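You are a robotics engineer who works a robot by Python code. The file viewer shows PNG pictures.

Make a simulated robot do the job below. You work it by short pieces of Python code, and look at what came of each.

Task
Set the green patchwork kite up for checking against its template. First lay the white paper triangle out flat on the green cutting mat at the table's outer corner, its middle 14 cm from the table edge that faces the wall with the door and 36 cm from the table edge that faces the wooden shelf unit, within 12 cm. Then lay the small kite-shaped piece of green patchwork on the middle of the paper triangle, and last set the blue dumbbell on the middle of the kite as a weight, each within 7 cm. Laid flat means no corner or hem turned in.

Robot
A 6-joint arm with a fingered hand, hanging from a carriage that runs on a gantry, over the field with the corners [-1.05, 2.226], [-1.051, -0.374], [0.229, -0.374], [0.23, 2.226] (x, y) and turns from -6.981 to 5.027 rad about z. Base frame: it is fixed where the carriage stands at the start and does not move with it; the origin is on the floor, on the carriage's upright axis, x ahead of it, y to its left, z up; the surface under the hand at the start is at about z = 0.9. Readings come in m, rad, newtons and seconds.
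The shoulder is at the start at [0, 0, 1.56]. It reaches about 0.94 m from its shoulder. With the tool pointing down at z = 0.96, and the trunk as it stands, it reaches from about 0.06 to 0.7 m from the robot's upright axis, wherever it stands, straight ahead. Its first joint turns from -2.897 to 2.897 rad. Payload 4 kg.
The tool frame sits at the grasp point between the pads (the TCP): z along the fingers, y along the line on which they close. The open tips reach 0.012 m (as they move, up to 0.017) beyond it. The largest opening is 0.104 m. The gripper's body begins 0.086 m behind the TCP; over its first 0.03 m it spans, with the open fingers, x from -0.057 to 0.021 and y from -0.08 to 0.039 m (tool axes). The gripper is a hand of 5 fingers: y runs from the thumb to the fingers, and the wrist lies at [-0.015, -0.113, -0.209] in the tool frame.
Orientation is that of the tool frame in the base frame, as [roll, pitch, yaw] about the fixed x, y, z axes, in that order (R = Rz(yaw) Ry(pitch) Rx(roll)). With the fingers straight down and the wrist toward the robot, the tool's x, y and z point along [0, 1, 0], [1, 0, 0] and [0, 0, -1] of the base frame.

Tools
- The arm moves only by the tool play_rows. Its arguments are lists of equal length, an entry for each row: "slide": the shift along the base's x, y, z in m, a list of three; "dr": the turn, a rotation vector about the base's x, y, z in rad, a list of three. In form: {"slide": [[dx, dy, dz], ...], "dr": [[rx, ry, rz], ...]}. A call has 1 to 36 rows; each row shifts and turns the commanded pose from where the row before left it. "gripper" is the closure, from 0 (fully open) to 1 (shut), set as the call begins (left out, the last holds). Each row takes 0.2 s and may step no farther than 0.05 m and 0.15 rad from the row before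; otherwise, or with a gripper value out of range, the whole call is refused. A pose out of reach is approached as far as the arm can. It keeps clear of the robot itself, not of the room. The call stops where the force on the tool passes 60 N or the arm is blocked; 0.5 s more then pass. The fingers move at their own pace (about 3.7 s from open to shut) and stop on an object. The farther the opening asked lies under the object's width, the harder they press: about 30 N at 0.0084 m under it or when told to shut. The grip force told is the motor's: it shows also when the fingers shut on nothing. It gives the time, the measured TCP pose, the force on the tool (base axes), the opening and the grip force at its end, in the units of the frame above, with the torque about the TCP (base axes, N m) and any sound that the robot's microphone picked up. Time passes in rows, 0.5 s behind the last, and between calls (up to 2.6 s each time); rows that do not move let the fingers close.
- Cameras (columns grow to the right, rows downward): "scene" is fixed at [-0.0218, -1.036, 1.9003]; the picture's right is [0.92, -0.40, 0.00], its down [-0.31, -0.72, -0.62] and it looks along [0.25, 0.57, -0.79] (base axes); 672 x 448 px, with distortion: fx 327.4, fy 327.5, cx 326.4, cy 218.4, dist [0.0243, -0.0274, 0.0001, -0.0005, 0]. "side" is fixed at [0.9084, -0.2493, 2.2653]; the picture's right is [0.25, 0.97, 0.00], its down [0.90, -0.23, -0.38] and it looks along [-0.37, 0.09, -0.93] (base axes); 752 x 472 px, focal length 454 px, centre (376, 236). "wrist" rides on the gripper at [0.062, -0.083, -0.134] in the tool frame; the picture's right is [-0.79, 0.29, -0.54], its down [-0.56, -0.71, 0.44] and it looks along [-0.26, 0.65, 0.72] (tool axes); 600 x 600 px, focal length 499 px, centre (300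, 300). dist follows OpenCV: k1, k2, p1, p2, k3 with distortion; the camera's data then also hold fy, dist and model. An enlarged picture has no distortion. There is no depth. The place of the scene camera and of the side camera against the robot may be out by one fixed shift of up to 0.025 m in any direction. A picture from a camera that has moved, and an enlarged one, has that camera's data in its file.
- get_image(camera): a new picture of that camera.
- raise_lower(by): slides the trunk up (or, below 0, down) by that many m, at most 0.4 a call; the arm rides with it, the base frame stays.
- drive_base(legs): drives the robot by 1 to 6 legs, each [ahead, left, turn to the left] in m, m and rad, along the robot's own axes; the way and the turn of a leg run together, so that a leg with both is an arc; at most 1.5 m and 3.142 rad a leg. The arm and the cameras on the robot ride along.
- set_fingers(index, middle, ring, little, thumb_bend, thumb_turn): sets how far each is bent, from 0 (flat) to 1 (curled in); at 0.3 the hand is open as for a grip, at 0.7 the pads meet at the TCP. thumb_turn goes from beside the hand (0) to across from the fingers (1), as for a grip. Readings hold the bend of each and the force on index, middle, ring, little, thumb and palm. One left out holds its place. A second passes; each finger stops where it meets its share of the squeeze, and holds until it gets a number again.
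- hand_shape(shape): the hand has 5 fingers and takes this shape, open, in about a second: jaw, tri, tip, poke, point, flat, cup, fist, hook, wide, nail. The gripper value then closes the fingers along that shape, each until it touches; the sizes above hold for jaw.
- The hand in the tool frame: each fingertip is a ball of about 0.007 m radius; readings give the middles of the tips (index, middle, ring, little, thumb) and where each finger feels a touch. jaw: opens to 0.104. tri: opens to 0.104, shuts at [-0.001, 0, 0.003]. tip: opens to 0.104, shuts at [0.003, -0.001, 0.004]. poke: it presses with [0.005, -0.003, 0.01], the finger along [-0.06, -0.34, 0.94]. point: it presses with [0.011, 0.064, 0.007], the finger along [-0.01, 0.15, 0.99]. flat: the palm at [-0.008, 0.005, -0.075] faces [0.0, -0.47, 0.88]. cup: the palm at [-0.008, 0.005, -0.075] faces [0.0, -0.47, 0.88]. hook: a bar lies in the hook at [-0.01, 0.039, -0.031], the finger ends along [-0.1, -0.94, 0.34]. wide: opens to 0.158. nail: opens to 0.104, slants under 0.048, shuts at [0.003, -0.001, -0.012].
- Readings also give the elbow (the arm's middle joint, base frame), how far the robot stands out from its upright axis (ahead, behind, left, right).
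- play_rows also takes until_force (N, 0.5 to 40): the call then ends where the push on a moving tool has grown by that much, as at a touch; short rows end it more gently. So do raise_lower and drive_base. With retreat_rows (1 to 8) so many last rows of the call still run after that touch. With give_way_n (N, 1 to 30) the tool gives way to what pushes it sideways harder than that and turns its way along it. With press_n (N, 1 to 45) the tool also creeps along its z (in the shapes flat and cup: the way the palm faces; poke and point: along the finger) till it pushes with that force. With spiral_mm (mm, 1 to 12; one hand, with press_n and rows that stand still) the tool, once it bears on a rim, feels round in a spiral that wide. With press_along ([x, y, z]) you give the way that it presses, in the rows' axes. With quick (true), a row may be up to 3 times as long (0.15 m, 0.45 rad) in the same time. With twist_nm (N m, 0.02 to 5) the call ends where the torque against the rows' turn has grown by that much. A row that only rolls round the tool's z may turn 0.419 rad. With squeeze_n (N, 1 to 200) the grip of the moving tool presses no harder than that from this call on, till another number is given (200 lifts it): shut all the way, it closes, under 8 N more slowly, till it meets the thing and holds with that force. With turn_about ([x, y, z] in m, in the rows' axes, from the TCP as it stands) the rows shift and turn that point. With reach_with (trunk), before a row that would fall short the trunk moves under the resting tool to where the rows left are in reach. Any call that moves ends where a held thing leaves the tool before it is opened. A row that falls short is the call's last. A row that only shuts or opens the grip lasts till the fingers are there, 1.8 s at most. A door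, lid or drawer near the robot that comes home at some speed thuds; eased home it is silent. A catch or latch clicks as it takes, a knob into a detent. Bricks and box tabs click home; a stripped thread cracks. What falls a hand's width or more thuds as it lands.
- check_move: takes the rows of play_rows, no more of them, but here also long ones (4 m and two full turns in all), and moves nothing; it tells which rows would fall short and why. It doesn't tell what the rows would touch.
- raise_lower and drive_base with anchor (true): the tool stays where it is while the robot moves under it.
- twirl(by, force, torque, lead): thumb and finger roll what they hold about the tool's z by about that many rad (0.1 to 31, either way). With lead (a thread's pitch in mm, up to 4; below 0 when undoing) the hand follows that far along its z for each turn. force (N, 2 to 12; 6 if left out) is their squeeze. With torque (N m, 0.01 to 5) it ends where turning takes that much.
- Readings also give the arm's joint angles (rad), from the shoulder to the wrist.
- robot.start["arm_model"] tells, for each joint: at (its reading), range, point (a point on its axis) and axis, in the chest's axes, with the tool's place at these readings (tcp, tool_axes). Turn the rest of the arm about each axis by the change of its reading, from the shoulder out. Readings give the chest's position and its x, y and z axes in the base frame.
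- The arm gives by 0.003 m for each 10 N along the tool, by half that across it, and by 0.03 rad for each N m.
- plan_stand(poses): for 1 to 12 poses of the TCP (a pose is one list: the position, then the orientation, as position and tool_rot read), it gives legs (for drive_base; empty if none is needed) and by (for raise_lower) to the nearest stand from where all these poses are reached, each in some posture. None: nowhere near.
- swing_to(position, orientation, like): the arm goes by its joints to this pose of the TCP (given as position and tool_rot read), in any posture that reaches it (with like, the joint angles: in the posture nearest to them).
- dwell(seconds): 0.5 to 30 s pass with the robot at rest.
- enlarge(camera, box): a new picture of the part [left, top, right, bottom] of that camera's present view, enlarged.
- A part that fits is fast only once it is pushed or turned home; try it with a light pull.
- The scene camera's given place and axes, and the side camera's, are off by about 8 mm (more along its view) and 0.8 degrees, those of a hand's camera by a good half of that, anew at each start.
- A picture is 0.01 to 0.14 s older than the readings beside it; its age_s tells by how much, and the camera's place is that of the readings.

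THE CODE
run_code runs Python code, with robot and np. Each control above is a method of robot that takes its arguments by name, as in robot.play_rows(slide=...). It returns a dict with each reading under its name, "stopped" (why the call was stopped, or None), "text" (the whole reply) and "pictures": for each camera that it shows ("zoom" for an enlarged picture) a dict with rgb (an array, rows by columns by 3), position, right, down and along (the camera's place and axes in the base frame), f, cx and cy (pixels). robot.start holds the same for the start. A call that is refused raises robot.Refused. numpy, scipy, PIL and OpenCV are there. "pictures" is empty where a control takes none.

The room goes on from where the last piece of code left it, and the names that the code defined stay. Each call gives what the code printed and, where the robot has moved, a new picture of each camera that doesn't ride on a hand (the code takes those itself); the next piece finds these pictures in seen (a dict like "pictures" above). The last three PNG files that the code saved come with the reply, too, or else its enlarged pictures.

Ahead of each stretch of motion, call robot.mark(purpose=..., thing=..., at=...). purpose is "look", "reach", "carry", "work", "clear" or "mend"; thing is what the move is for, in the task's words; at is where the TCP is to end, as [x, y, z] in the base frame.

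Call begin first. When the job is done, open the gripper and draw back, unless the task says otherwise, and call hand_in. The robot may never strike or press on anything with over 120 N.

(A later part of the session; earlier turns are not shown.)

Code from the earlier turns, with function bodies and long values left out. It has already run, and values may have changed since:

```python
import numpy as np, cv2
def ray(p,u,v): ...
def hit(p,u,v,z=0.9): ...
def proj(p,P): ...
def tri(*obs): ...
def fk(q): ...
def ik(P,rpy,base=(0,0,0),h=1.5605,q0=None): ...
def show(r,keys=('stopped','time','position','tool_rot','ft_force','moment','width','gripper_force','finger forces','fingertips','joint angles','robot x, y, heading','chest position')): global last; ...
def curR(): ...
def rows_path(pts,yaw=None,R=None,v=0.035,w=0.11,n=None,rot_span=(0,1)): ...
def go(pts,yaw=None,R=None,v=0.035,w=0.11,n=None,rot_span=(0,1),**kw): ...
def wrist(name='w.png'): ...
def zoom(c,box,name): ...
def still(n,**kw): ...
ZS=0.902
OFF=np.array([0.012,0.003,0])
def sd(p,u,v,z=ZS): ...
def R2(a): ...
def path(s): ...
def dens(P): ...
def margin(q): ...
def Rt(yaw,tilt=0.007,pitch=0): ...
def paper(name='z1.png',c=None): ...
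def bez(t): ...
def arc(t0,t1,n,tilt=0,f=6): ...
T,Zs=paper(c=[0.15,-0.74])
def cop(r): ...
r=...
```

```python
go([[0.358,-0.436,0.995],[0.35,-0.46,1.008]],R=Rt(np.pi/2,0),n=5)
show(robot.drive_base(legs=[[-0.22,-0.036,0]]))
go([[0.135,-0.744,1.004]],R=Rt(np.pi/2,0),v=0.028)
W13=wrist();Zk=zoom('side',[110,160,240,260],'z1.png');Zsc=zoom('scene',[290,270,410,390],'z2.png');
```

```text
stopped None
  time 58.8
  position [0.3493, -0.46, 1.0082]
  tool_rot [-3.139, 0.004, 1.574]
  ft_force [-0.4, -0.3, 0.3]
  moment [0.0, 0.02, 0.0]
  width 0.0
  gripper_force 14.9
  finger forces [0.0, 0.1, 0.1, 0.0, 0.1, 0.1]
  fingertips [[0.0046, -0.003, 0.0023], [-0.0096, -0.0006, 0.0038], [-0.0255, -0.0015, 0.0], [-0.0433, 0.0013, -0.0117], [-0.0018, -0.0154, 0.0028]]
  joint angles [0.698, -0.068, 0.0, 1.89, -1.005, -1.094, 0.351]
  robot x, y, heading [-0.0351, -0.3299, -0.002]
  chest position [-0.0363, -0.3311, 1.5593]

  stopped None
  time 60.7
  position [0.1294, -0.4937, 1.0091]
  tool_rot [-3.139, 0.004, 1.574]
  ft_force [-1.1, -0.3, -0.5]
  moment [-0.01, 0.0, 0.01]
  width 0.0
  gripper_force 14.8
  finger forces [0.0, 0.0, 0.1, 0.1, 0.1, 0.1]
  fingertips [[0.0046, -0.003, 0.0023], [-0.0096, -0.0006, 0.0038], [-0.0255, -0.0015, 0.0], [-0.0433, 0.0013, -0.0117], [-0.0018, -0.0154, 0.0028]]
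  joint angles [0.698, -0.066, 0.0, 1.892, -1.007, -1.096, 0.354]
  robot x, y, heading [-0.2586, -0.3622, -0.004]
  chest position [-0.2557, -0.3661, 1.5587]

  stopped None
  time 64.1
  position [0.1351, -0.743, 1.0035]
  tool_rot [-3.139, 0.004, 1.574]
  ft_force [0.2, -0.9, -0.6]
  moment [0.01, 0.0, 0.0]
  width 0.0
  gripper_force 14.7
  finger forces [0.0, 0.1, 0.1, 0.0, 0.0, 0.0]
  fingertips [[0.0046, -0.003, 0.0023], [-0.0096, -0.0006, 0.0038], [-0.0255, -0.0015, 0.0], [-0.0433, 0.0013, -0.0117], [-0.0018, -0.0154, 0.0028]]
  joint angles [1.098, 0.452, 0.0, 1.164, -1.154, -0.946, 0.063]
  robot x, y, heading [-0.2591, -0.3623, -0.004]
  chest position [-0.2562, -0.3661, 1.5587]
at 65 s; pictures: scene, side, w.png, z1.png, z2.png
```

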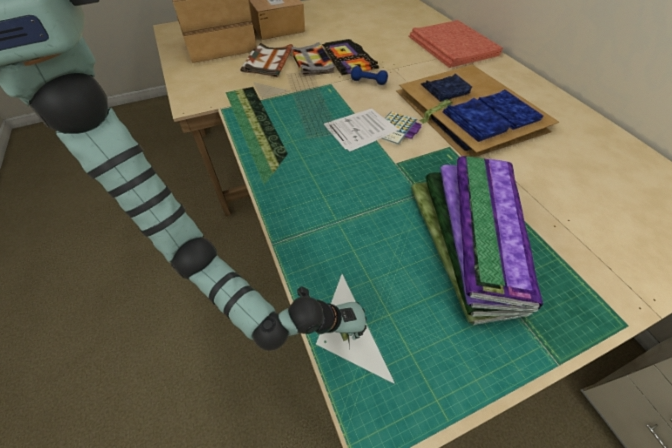

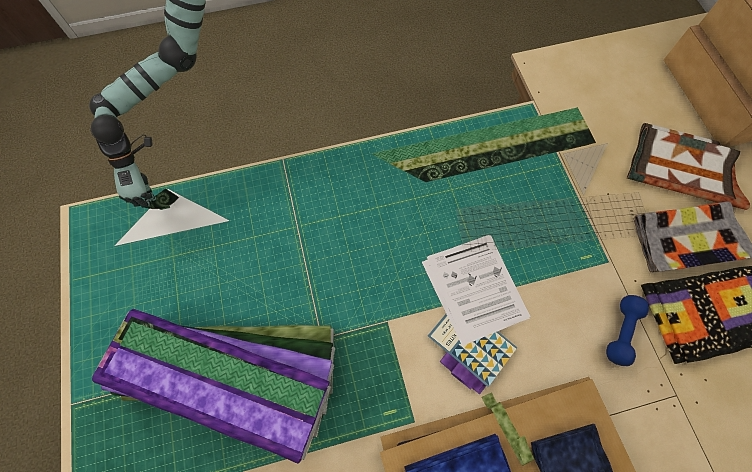

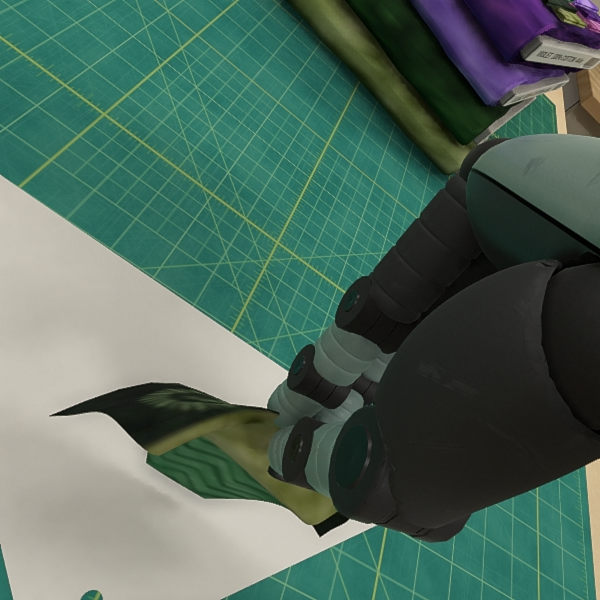

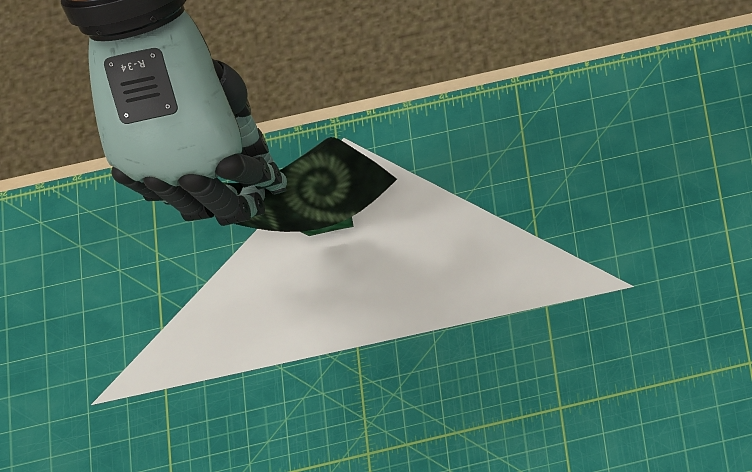

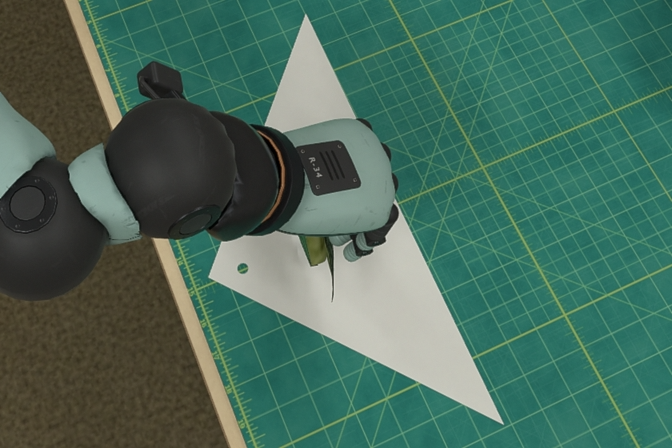

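```python
def shifted(p,o):
    q=dict(p);q['position']=np.array(p['position'])+o;return q
print('hole wrist',hit(W13,92,598,ZS),'side',sd(Zs,363,176))
print('hyp wrist',hit(W13,0,175,ZS),hit(W13,280,367,ZS),'leg',hit(W13,222,599,ZS),hit(W13,383,527,ZS))
Zo=shifted(Zk,OFF)
for n,a,b in [('dark+y',(50,415),(396,179)),('g+y',(147,462),(353,226)),('g-y',(205,498),(309,236)),('ridge+y',(145,448),(335,138))]:
    print(n,tri((W13,*a),(Zo,*b)))
print('scene paper',[hit(Zsc,*q,ZS) for q in [(305,14),(503,423),(209,276)]])
```

```text
hole wrist [ 0.0723 -0.7349  0.902 ] side [ 0.068  -0.7493  0.902 ]
hyp wrist [ 0.2147 -0.5936  0.902 ] [ 0.2115 -0.7721  0.902 ] leg [ 0.0915 -0.7876  0.902 ] [ 0.159  -0.8673  0.902 ]
dark+y (array([ 0.1119, -0.6881,  0.9525]), [0.006829996885203072, 0.0068299968852035065])
g+y (array([ 0.1232, -0.7314,  0.9201]), [0.006303762792498965, 0.006303762792498731])
g-y (array([ 0.1222, -0.7631,  0.9165]), [0.006126231881837566, 0.006126231881837274])
ridge+y (array([ 0.1008, -0.7115,  0.9981]), [0.003996598252472931, 0.003996598252472745])
scene paper [array([ 0.2425, -0.557 ,  0.902 ]), array([ 0.233 , -0.9235,  0.902 ]), array([ 0.0736, -0.7386,  0.902 ])]
at 65 s; pictures: none, as the robot has not moved
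```

```python
go([[0.145,-0.741,0.987],[0.172,-0.739,0.969],[0.20,-0.737,0.958]],R=Rt(np.pi/2,0.2),n=10,rot_span=(0.35,1))
W14=wrist();Zk=zoom('side',[110,160,240,260],'z1.png');Zsc=zoom('scene',[305,290,405,360],'z2.png');
```

```text
stopped None
  time 67.1
  position [0.1998, -0.7374, 0.9581]
  tool_rot [2.935, -0.005, 1.567]
  ft_force [0.1, -0.2, -0.4]
  moment [0.03, 0.01, -0.02]
  width 0.0
  gripper_force 14.8
  finger forces [0.0, 0.0, 0.0, 0.1, 0.1, 0.0]
  fingertips [[0.0048, -0.0047, 0.0021], [-0.0096, -0.0006, 0.0038], [-0.0255, -0.0015, 0.0], [-0.0433, 0.0013, -0.0117], [-0.0018, -0.0154, 0.0028]]
  joint angles [1.026, 0.489, 0.0, 0.848, -0.885, -0.585, -0.236]
  robot x, y, heading [-0.2591, -0.3623, -0.004]
  chest position [-0.2568, -0.3658, 1.5587]
at 67 s; pictures: scene, side, w.png, z1.png, z2.png
```

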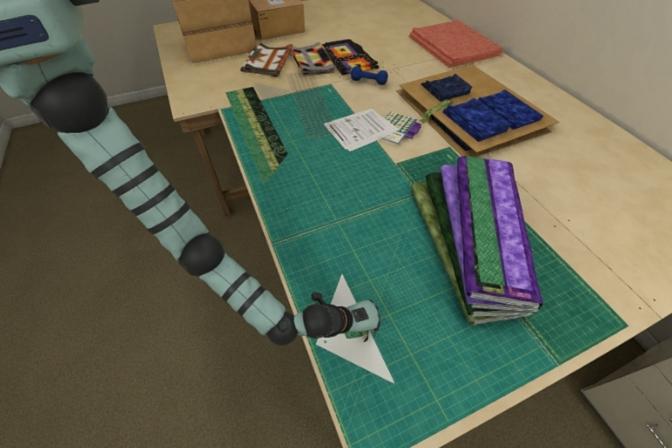

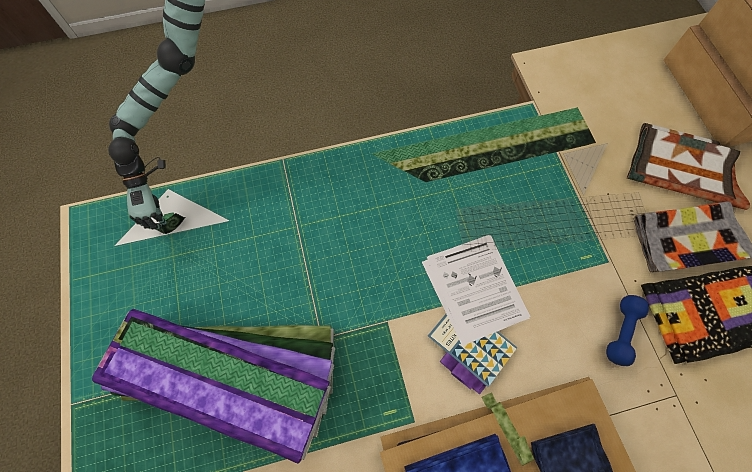

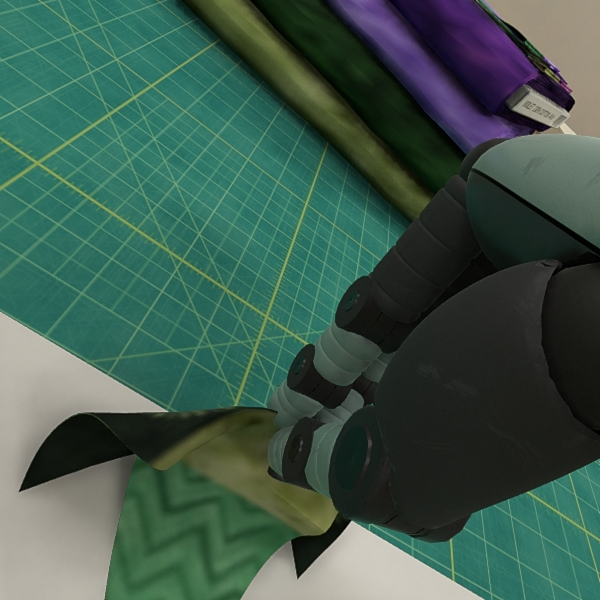

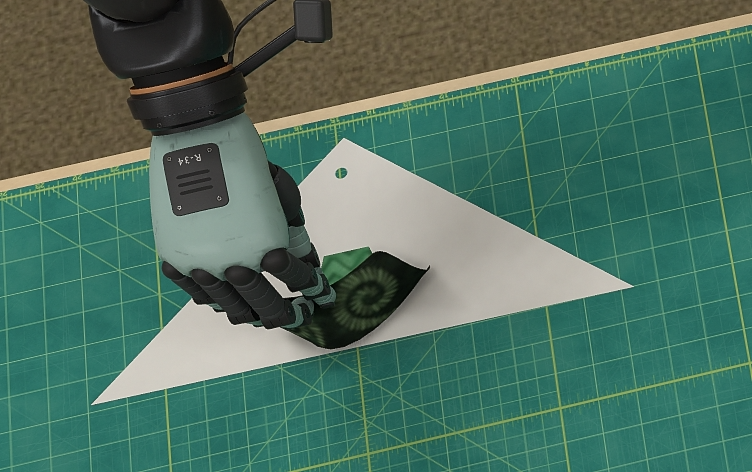

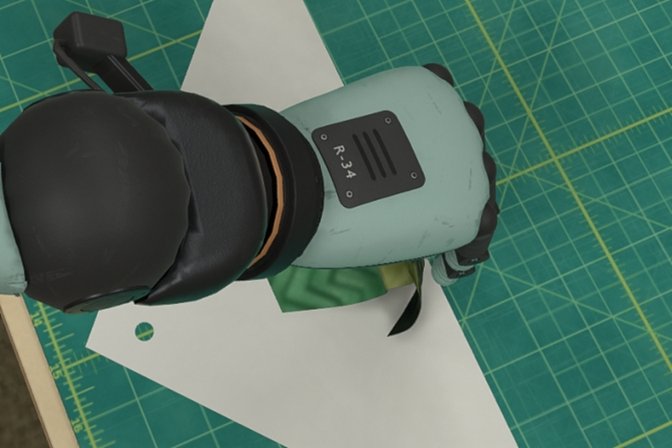

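```python
OFF2=OFF+[0.005,0.012,0];OFS=np.array([-0.027,0.004,0])
print(tri((W14,19,491),(shifted(Zk,OFF2),430,266)),hit(W14,19,491,0.904))
print(tri((W14,298,578),(shifted(Zsc,OFS),388,335)),hit(W14,298,578,0.904),hit(shifted(Zsc,OFS),388,335,0.904))
print('green tip',hit(shifted(Zk,OFF2),369,247,0.904),hit(shifted(Zk,OFF2),325,256,0.904),'mid hem',hit(shifted(Zk,OFF2),335,348,0.925))
```

```text
(array([ 0.161 , -0.6818,  0.9002]), [0.0019254183369476073, 0.0019254183369475325]) [ 0.1588 -0.6799  0.904 ]
(array([ 0.1772, -0.7854,  0.8987]), [0.00046251936015561827, 0.0004625193601555759]) [ 0.1741 -0.7822  0.904 ] [ 0.1764 -0.7865  0.904 ]
green tip [ 0.1381 -0.7224  0.904 ] [ 0.1374 -0.7528  0.904 ] mid hem [ 0.2207 -0.7437  0.925 ]
at 67 s; pictures: none, as the robot has not moved
```

```python
go([[0.152,-0.737,0.956]],n=7)
W15=wrist();Zk=zoom('side',[110,160,240,260],'z1.png');Zsc=zoom('scene',[305,290,405,360],'z2.png');
```

```text
stopped None
  time 69.0
  position [0.1516, -0.7374, 0.9562]
  tool_rot [2.935, -0.005, 1.565]
  ft_force [1.1, -0.7, 0.8]
  moment [0.01, 0.04, 0.01]
  width 0.0
  gripper_force 15.3
  finger forces [0.0, 0.1, 0.1, 0.0, 0.0, 0.1]
  fingertips [[0.0054, -0.0024, 0.0025], [-0.0096, -0.0006, 0.0038], [-0.0255, -0.0015, 0.0], [-0.0433, 0.0013, -0.0117], [-0.0018, -0.0154, 0.0028]]
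  joint angles [1.127, 0.408, 0.0, 0.972, -0.997, -0.627, -0.208]
  robot x, y, heading [-0.2591, -0.3623, -0.004]
  chest position [-0.2567, -0.3659, 1.5587]
at 69 s; pictures: scene, side, w.png, z1.png, z2.png
```

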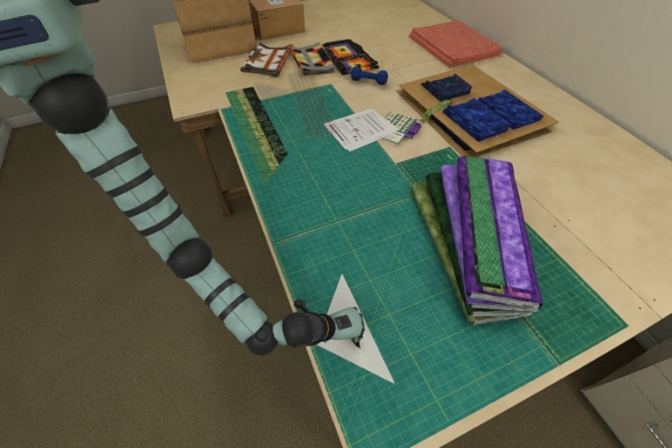

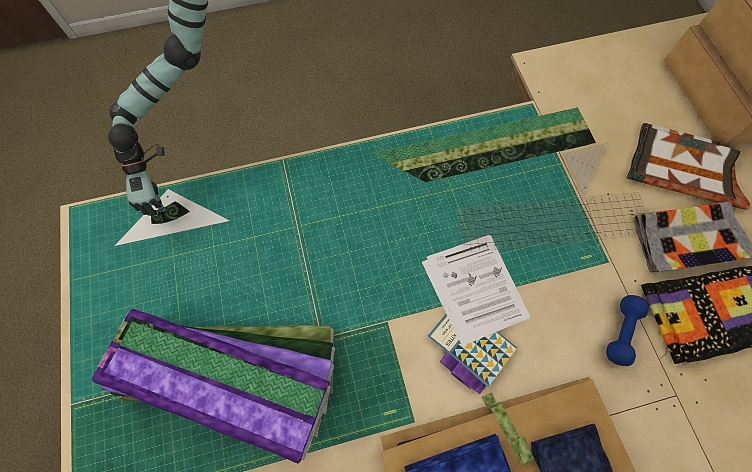

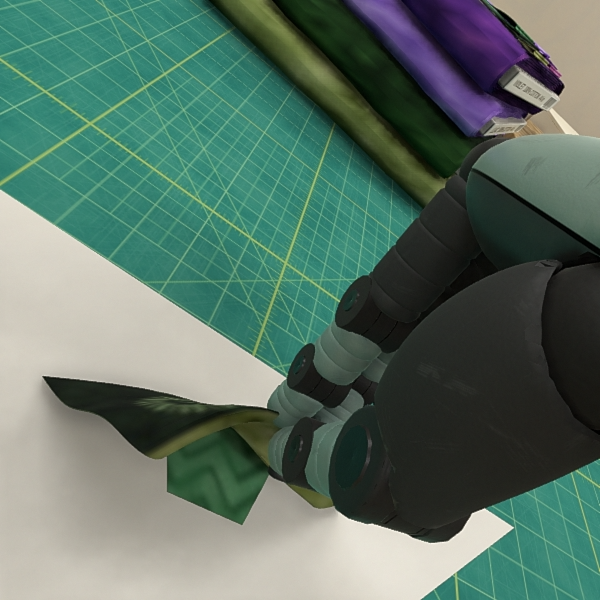

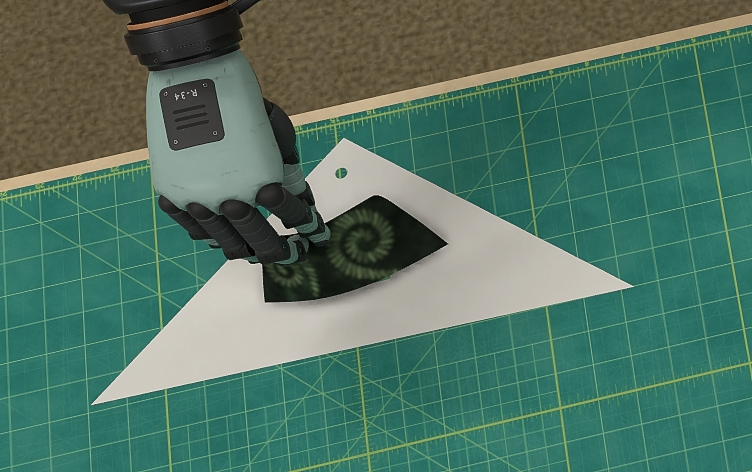

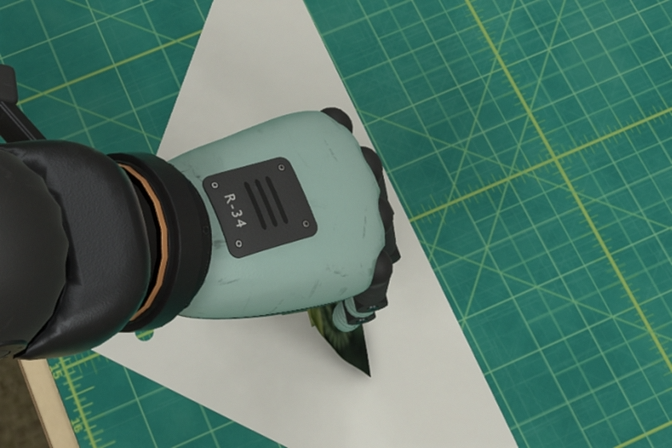

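```python
print([hit(W15,*q,0.904) for q in [(42,376),(167,491),(243,525)]],hit(shifted(Zsc,OFS),371,377,0.904))
go([[0.138,-0.737,0.946],[0.132,-0.737,0.934]],R=Rt(np.pi/2,0.1),n=7,rot_span=(0.4,1))
W16=wrist();Zk=zoom('side',[110,160,240,260],'z1.png');Zsc=zoom('scene',[305,290,405,360],'z2.png');
```

```text
[array([ 0.1481, -0.6651,  0.904 ]), array([ 0.1326, -0.7221,  0.904 ]), array([ 0.1346, -0.754 ,  0.904 ])] [ 0.1606 -0.8003  0.904 ]
  stopped None
  time 71.0
  position [0.1326, -0.7379, 0.9336]
  tool_rot [3.043, -0.001, 1.579]
  ft_force [0.2, 0.6, 0.1]
  moment [-0.01, -0.05, 0.01]
  width 0.0
  gripper_force 14.8
  finger forces [0.0, 0.1, 0.1, 0.1, 0.1, 0.0]
  fingertips [[0.0054, -0.0024, 0.0025], [-0.0096, -0.0006, 0.0038], [-0.0255, -0.0015, 0.0], [-0.0433, 0.0013, -0.0117], [-0.0018, -0.0154, 0.0028]]
  joint angles [1.121, 0.41, 0.0, 0.946, -0.948, -0.716, -0.26]
  robot x, y, heading [-0.2591, -0.3623, -0.004]
  chest position [-0.2568, -0.3658, 1.5587]
at 71 s; pictures: scene, side, w.png, z1.png, z2.png
```

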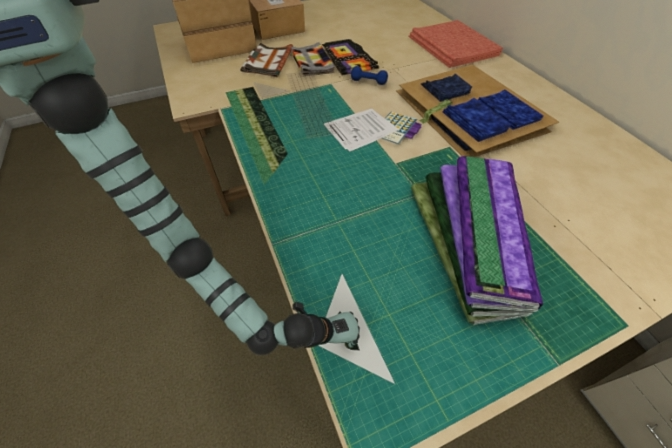

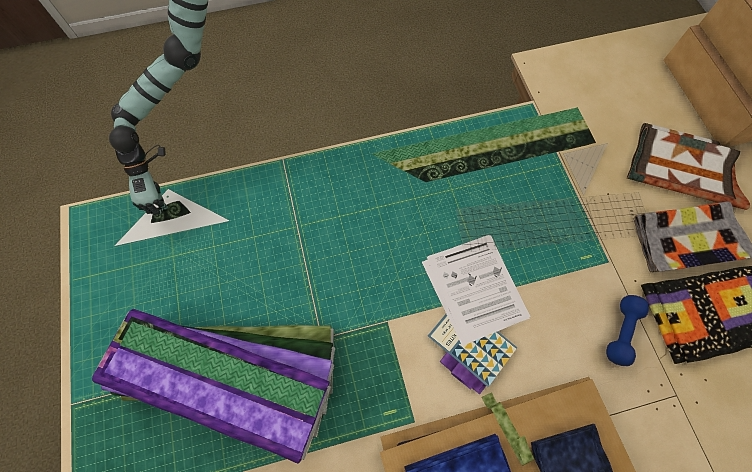

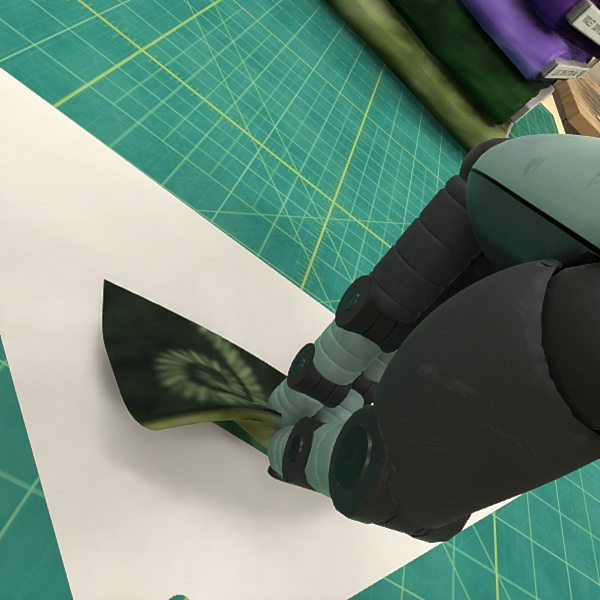

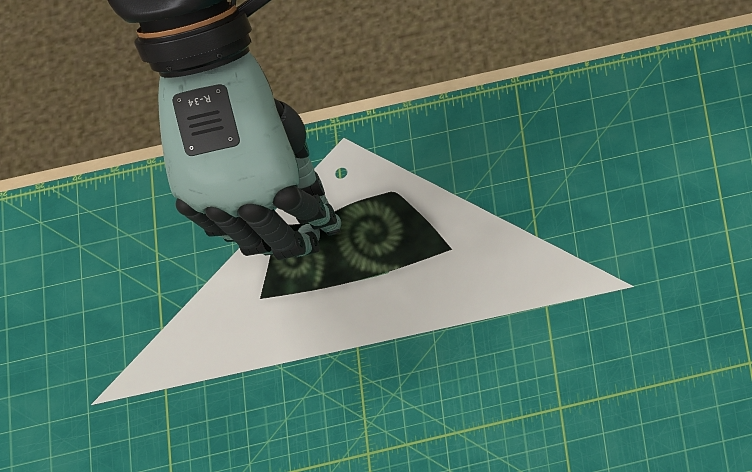

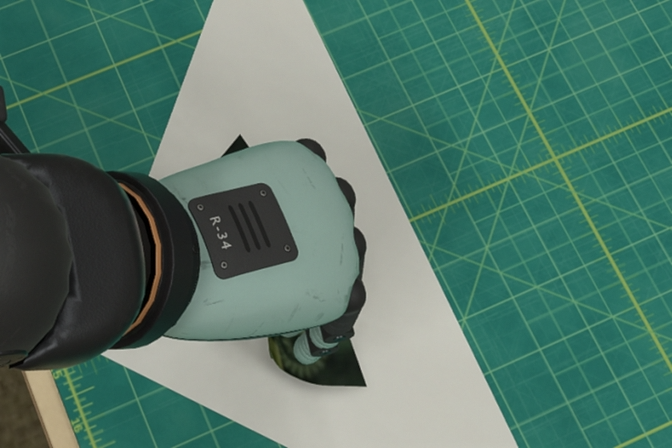

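```python
robot.mark(purpose='mend',thing='green patchwork kite',at=[0.20,-0.737,0.923])
go([[0.137,-0.737,0.926],[0.148,-0.737,0.9235],[0.172,-0.737,0.923]],R=Rt(np.pi/2,0.12),n=8,until_force=4)
W17=wrist();Zk=zoom('side',[110,160,240,260],'z1.png');Zsc=zoom('scene',[305,290,405,360],'z2.png');
```

```text
stopped None
  time 73.3
  position [0.1718, -0.7366, 0.9245]
  tool_rot [3.024, -0.004, 1.569]
  ft_force [-0.5, 0.2, 0.3]
  moment [0.05, 0.01, -0.03]
  width 0.0
  gripper_force 15.3
  finger forces [0.0, 0.0, 0.2, 0.0, 0.1, 0.0]
  fingertips [[0.0054, -0.0024, 0.0025], [-0.0096, -0.0006, 0.0038], [-0.0255, -0.0015, 0.0], [-0.0433, 0.0013, -0.0117], [-0.0018, -0.0154, 0.0028]]
  joint angles [1.04, 0.48, 0.0, 0.787, -0.829, -0.625, -0.323]
  robot x, y, heading [-0.2591, -0.3623, -0.004]
  chest position [-0.2568, -0.3659, 1.5587]
at 73 s; pictures: scene, side, w.png, z1.png, z2.png
```

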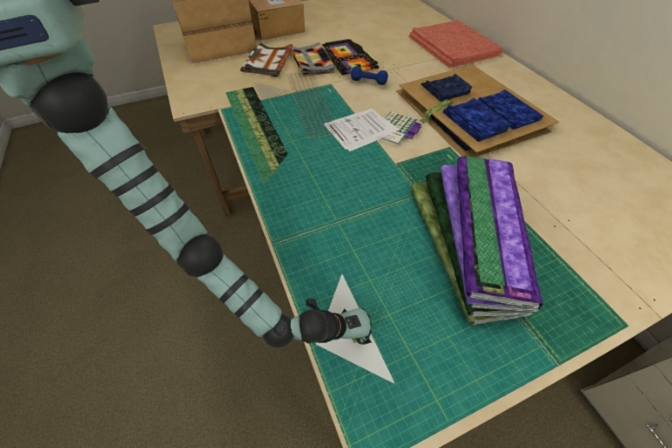

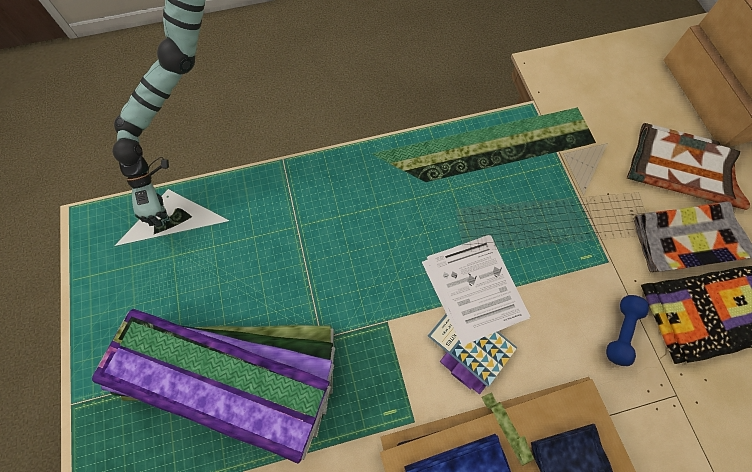

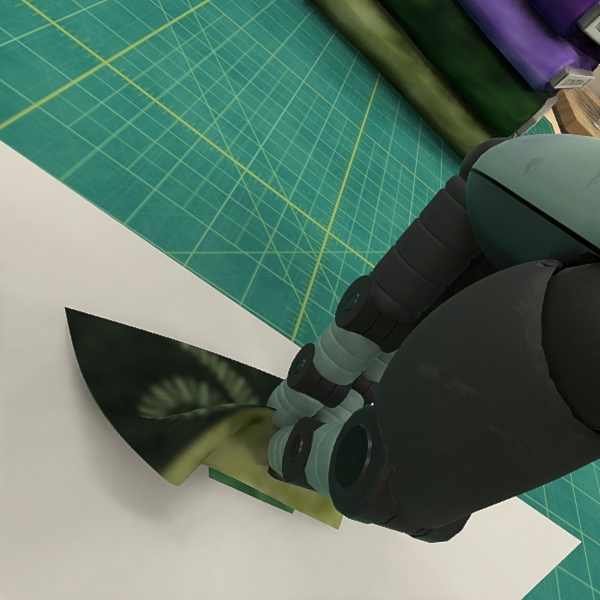

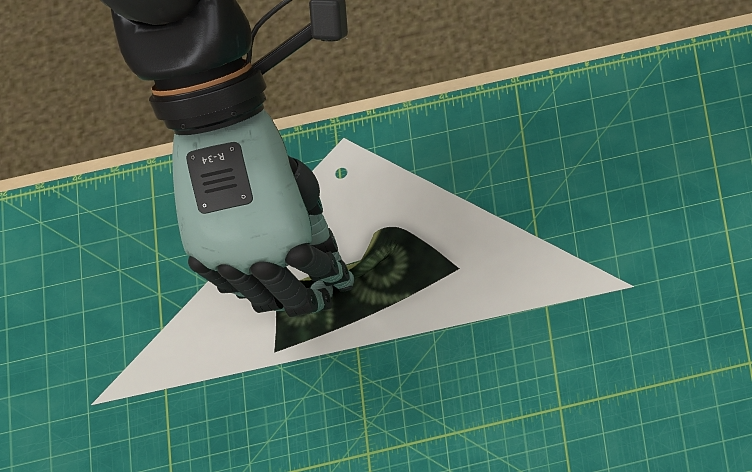

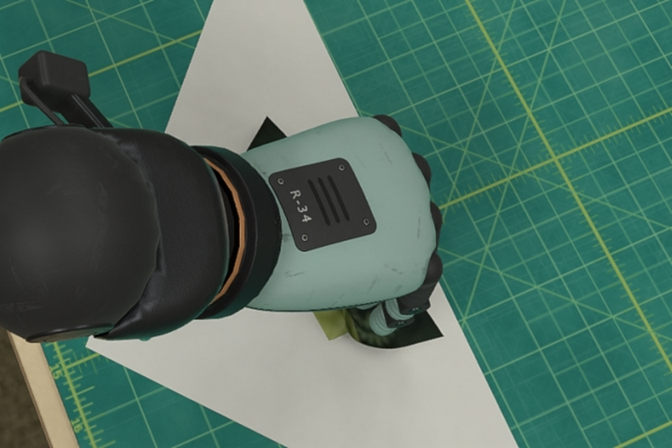

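```python
print([hit(W17,*q,0.904) for q in [(65,307),(209,478),(293,513)]],hit(shifted(Zsc,OFS),443,336,0.904))
print(tri((W17,339,528),(shifted(Zsc,OFS),327,340)),tri((W17,178,486),(shifted(Zk,OFF2),380,229)))
zoom('wrist',[140,360,360,580],'w.png');zoom('scene',[340,320,385,350],'z2.png');zoom('side',[145,198,197,232],'z1.png');
```

```text
[array([ 0.169, -0.659,  0.904]), array([ 0.1432, -0.7239,  0.904 ]), array([ 0.1466, -0.7557,  0.904 ])] [ 0.1997 -0.7971  0.904 ]
(array([ 0.1506, -0.7765,  0.9016]), [0.0007220292060922452, 0.0007220292060920715]) (array([ 0.1317, -0.7116,  0.9141]), [0.0013450670236798438, 0.0013450670236798995])
at 73 s; pictures: w.png, z2.png, z1.png
```

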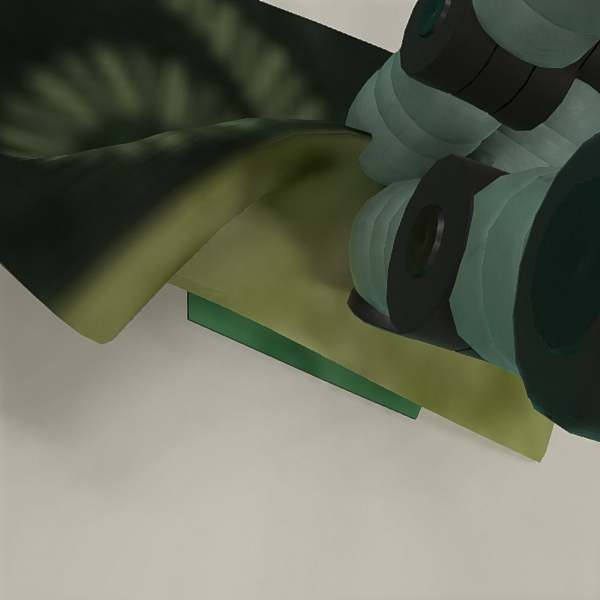

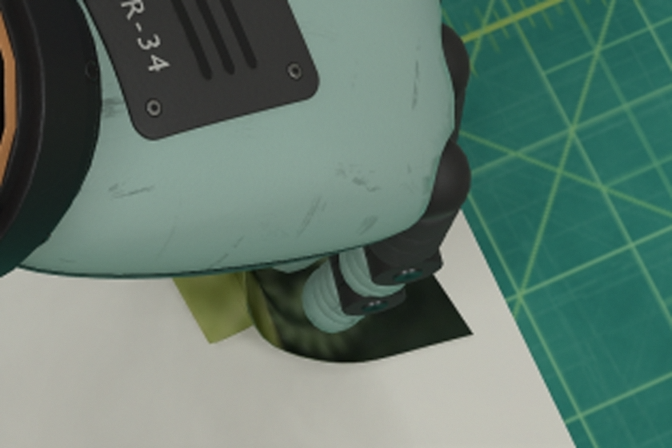

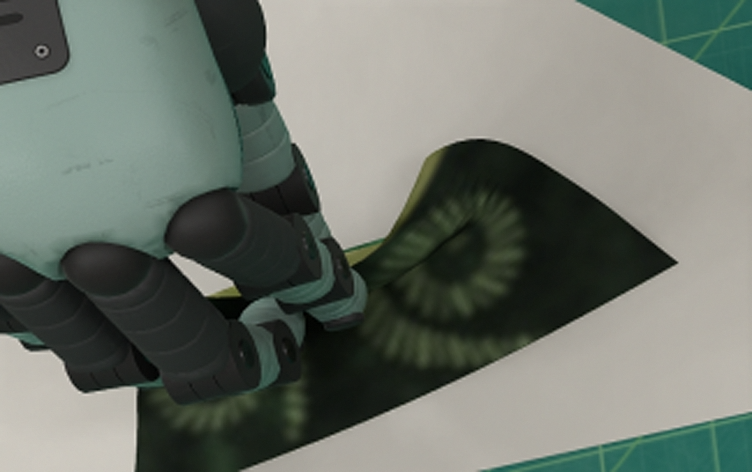

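```python
go([[0.18,-0.738,0.935],[0.20,-0.740,0.941]],n=6)
W18=wrist();Zk=zoom('side',[110,160,240,260],'z1.png');Zsc=zoom('scene',[305,290,405,360],'z2.png');
```

```text
stopped None
  time 74.9
  position [0.2006, -0.7393, 0.9403]
  tool_rot [3.026, -0.004, 1.569]
  ft_force [-1.1, 0.1, -0.2]
  moment [0.0, -0.01, 0.05]
  width 0.0
  gripper_force 15.1
  finger forces [0.0, 0.1, 0.1, 0.0, 0.1, 0.1]
  fingertips [[0.0054, -0.0024, 0.0025], [-0.0096, -0.0006, 0.0038], [-0.0255, -0.0015, 0.0], [-0.0433, 0.0013, -0.0117], [-0.0018, -0.0154, 0.0028]]
  joint angles [0.991, 0.531, 0.0, 0.757, -0.799, -0.628, -0.291]
  robot x, y, heading [-0.2591, -0.3623, -0.004]
  chest position [-0.2568, -0.3658, 1.5587]
at 75 s; pictures: scene, side, w.png, z1.png, z2.png
```

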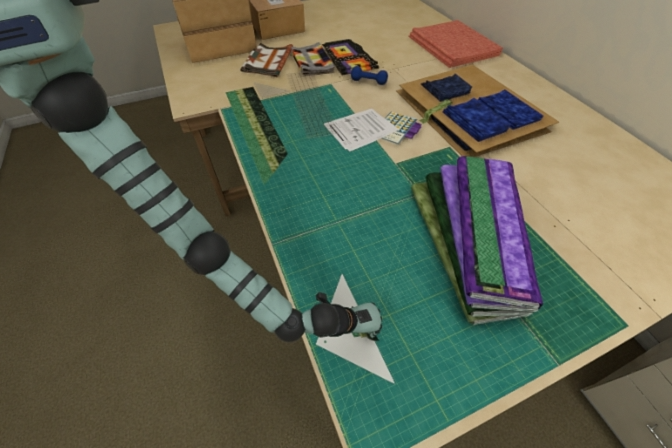

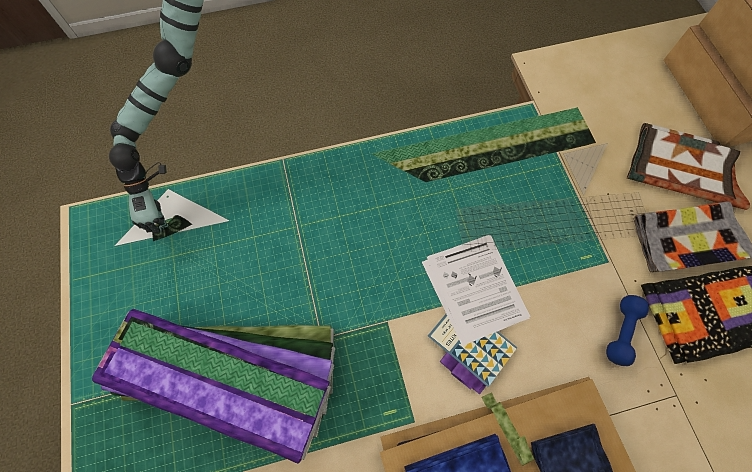

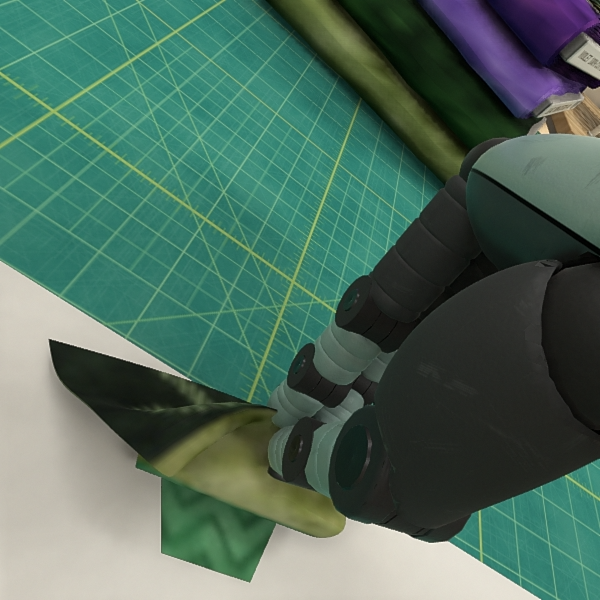

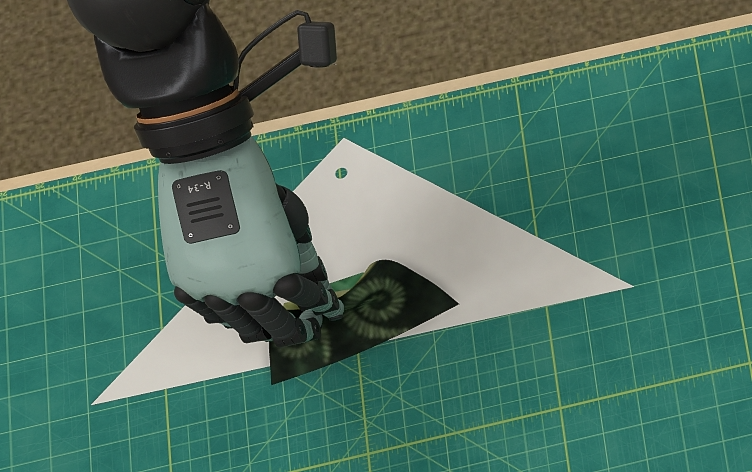

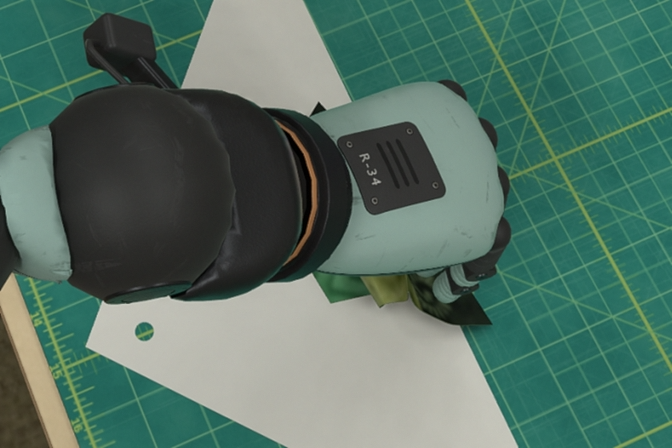

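```python
print([hit(W18,*q,0.904) for q in [(49,339),(162,552),(250,582)]])
go([[0.215,-0.740,0.9445],[0.23,-0.740,0.942]],n=6)
W19=wrist();Zk=zoom('side',[110,160,240,260],'z1.png');Zsc=zoom('scene',[315,290,415,360],'z2.png');
```

```text
[array([ 0.1943, -0.6637,  0.904 ]), array([ 0.1517, -0.7282,  0.904 ]), array([ 0.1553, -0.7597,  0.904 ])]
  stopped None
  time 76.5
  position [0.2305, -0.7399, 0.9418]
  tool_rot [3.024, -0.004, 1.569]
  ft_force [0.0, 0.6, 0.6]
  moment [0.02, -0.02, -0.02]
  width 0.0
  gripper_force 15.2
  finger forces [0.0, 0.0, 0.0, 0.1, 0.0, 0.0]
  fingertips [[0.0054, -0.0024, 0.0025], [-0.0096, -0.0006, 0.0038], [-0.0255, -0.0015, 0.0], [-0.0433, 0.0013, -0.0117], [-0.0018, -0.0154, 0.0028]]
  joint angles [0.935, 0.614, 0.0, 0.613, -0.726, -0.572, -0.328]
  robot x, y, heading [-0.2591, -0.3623, -0.004]
  chest position [-0.2567, -0.3659, 1.5587]
at 77 s; pictures: scene, side, w.png, z1.png, z2.png
```

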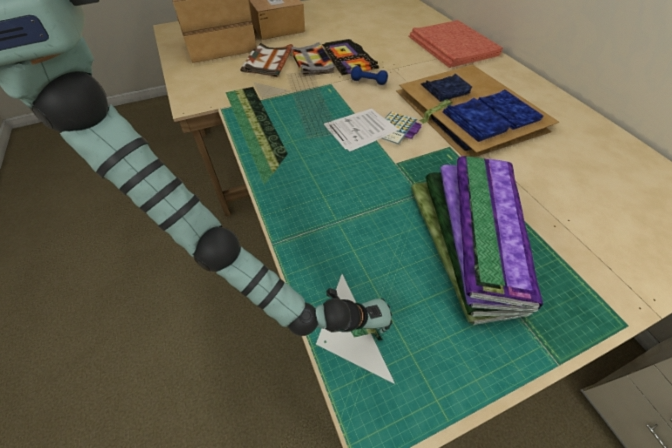

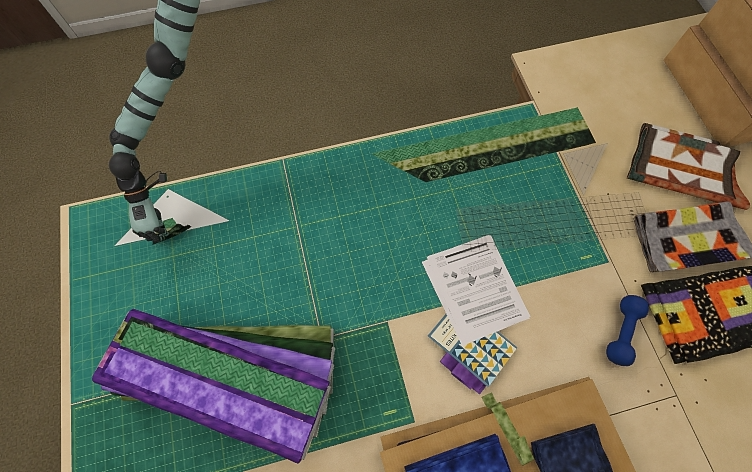

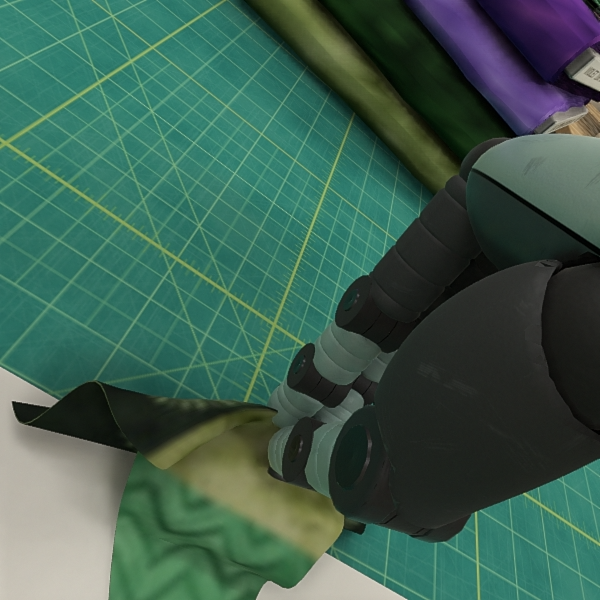

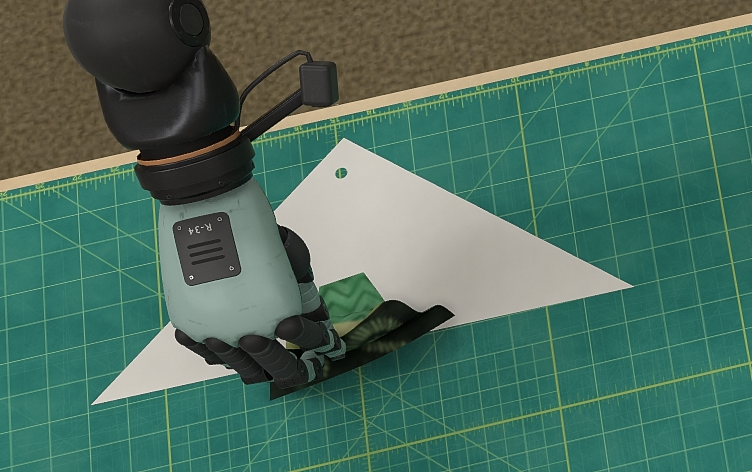

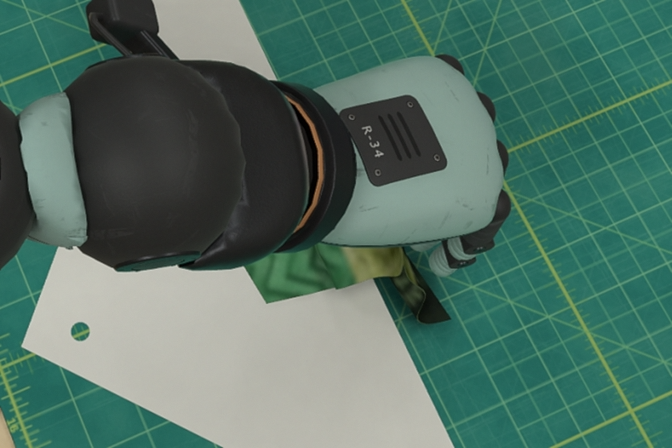

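```python
robot.mark(purpose='carry',thing='green patchwork kite',at=[0.16,-0.738,0.927])
go([[0.22,-0.740,0.936],[0.214,-0.740,0.928]],R=Rt(np.pi/2,0.05),n=6)
W20=wrist();Zk=zoom('side',[110,160,240,260],'z1.png');Zsc=zoom('scene',[315,290,415,360],'z2.png');
```

```text
stopped None
  time 78.2
  position [0.2137, -0.7403, 0.9276]
  tool_rot [3.09, 0.003, 1.57]
  ft_force [-1.6, -0.3, 0.1]
  moment [0.02, 0.01, 0.0]
  width 0.0
  gripper_force 15.3
  finger forces [0.0, 0.1, 0.1, 0.1, 0.1, 0.1]
  fingertips [[0.0054, -0.0024, 0.0025], [-0.0096, -0.0006, 0.0038], [-0.0255, -0.0015, 0.0], [-0.0433, 0.0013, -0.0117], [-0.0018, -0.0154, 0.0028]]
  joint angles [0.935, 0.602, 0.0, 0.618, -0.693, -0.632, -0.354]
  robot x, y, heading [-0.2591, -0.3623, -0.004]
  chest position [-0.2567, -0.3659, 1.5587]
at 78 s; pictures: scene, side, w.png, z1.png, z2.png
```

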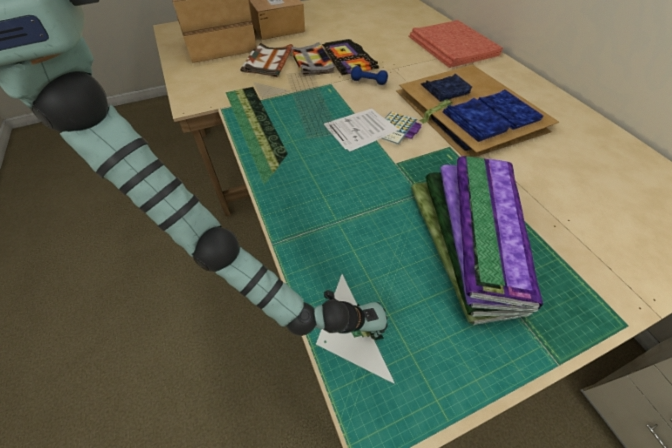

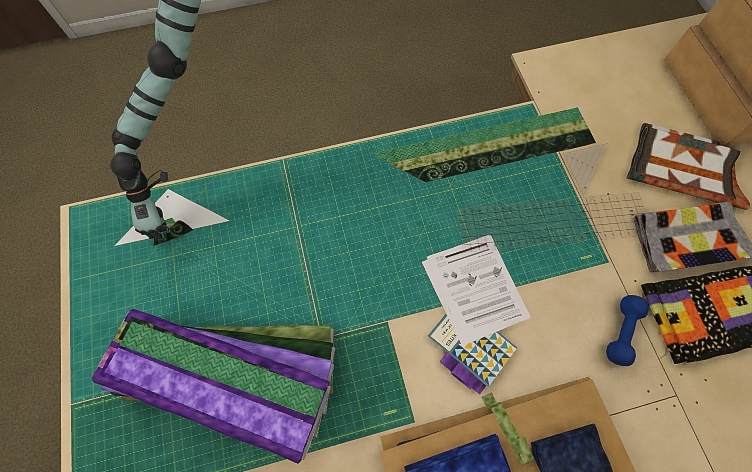

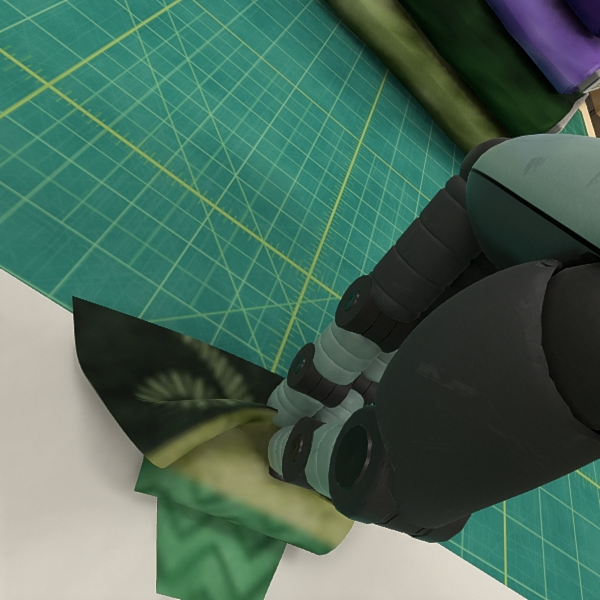

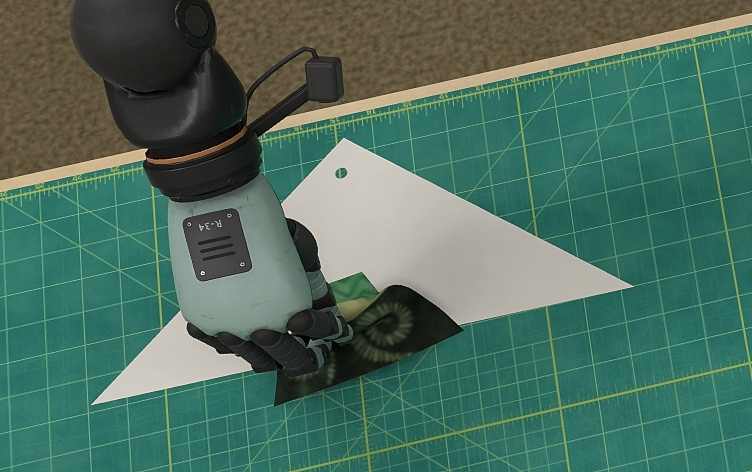

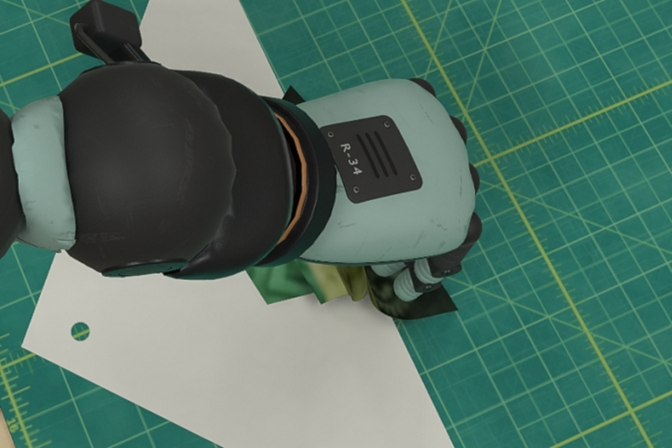

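```python
robot.mark(purpose='mend',thing='green patchwork kite',at=[0.168,-0.738,0.927])
go([[0.203,-0.739,0.962],[0.165,-0.738,0.996],[0.12,-0.738,1.002],[0.088,-0.738,0.998]],R=Rt(np.pi/2,0.0),n=12)
W21=wrist();Zk=zoom('side',[110,160,240,260],'z1.png');Zsc=zoom('scene',[295,290,395,360],'z2.png');
```

```text
stopped None
  time 81.2
  position [0.0862, -0.7382, 0.9984]
  tool_rot [3.141, 0.002, 1.566]
  ft_force [0.6, -0.1, 0.5]
  moment [-0.02, -0.03, 0.02]
  width 0.0
  gripper_force 15.1
  finger forces [0.1, 0.0, 0.0, 0.0, 0.0, 0.0]
  fingertips [[0.0054, -0.0024, 0.0025], [-0.0096, -0.0006, 0.0038], [-0.0255, -0.0015, 0.0], [-0.0433, 0.0013, -0.0117], [-0.0018, -0.0154, 0.0028]]
  joint angles [1.199, 0.379, 0.0, 1.267, -1.29, -0.948, 0.113]
  robot x, y, heading [-0.2591, -0.3623, -0.004]
  chest position [-0.2567, -0.3659, 1.5587]
at 82 s; pictures: scene, side, w.png, z1.png, z2.png
```

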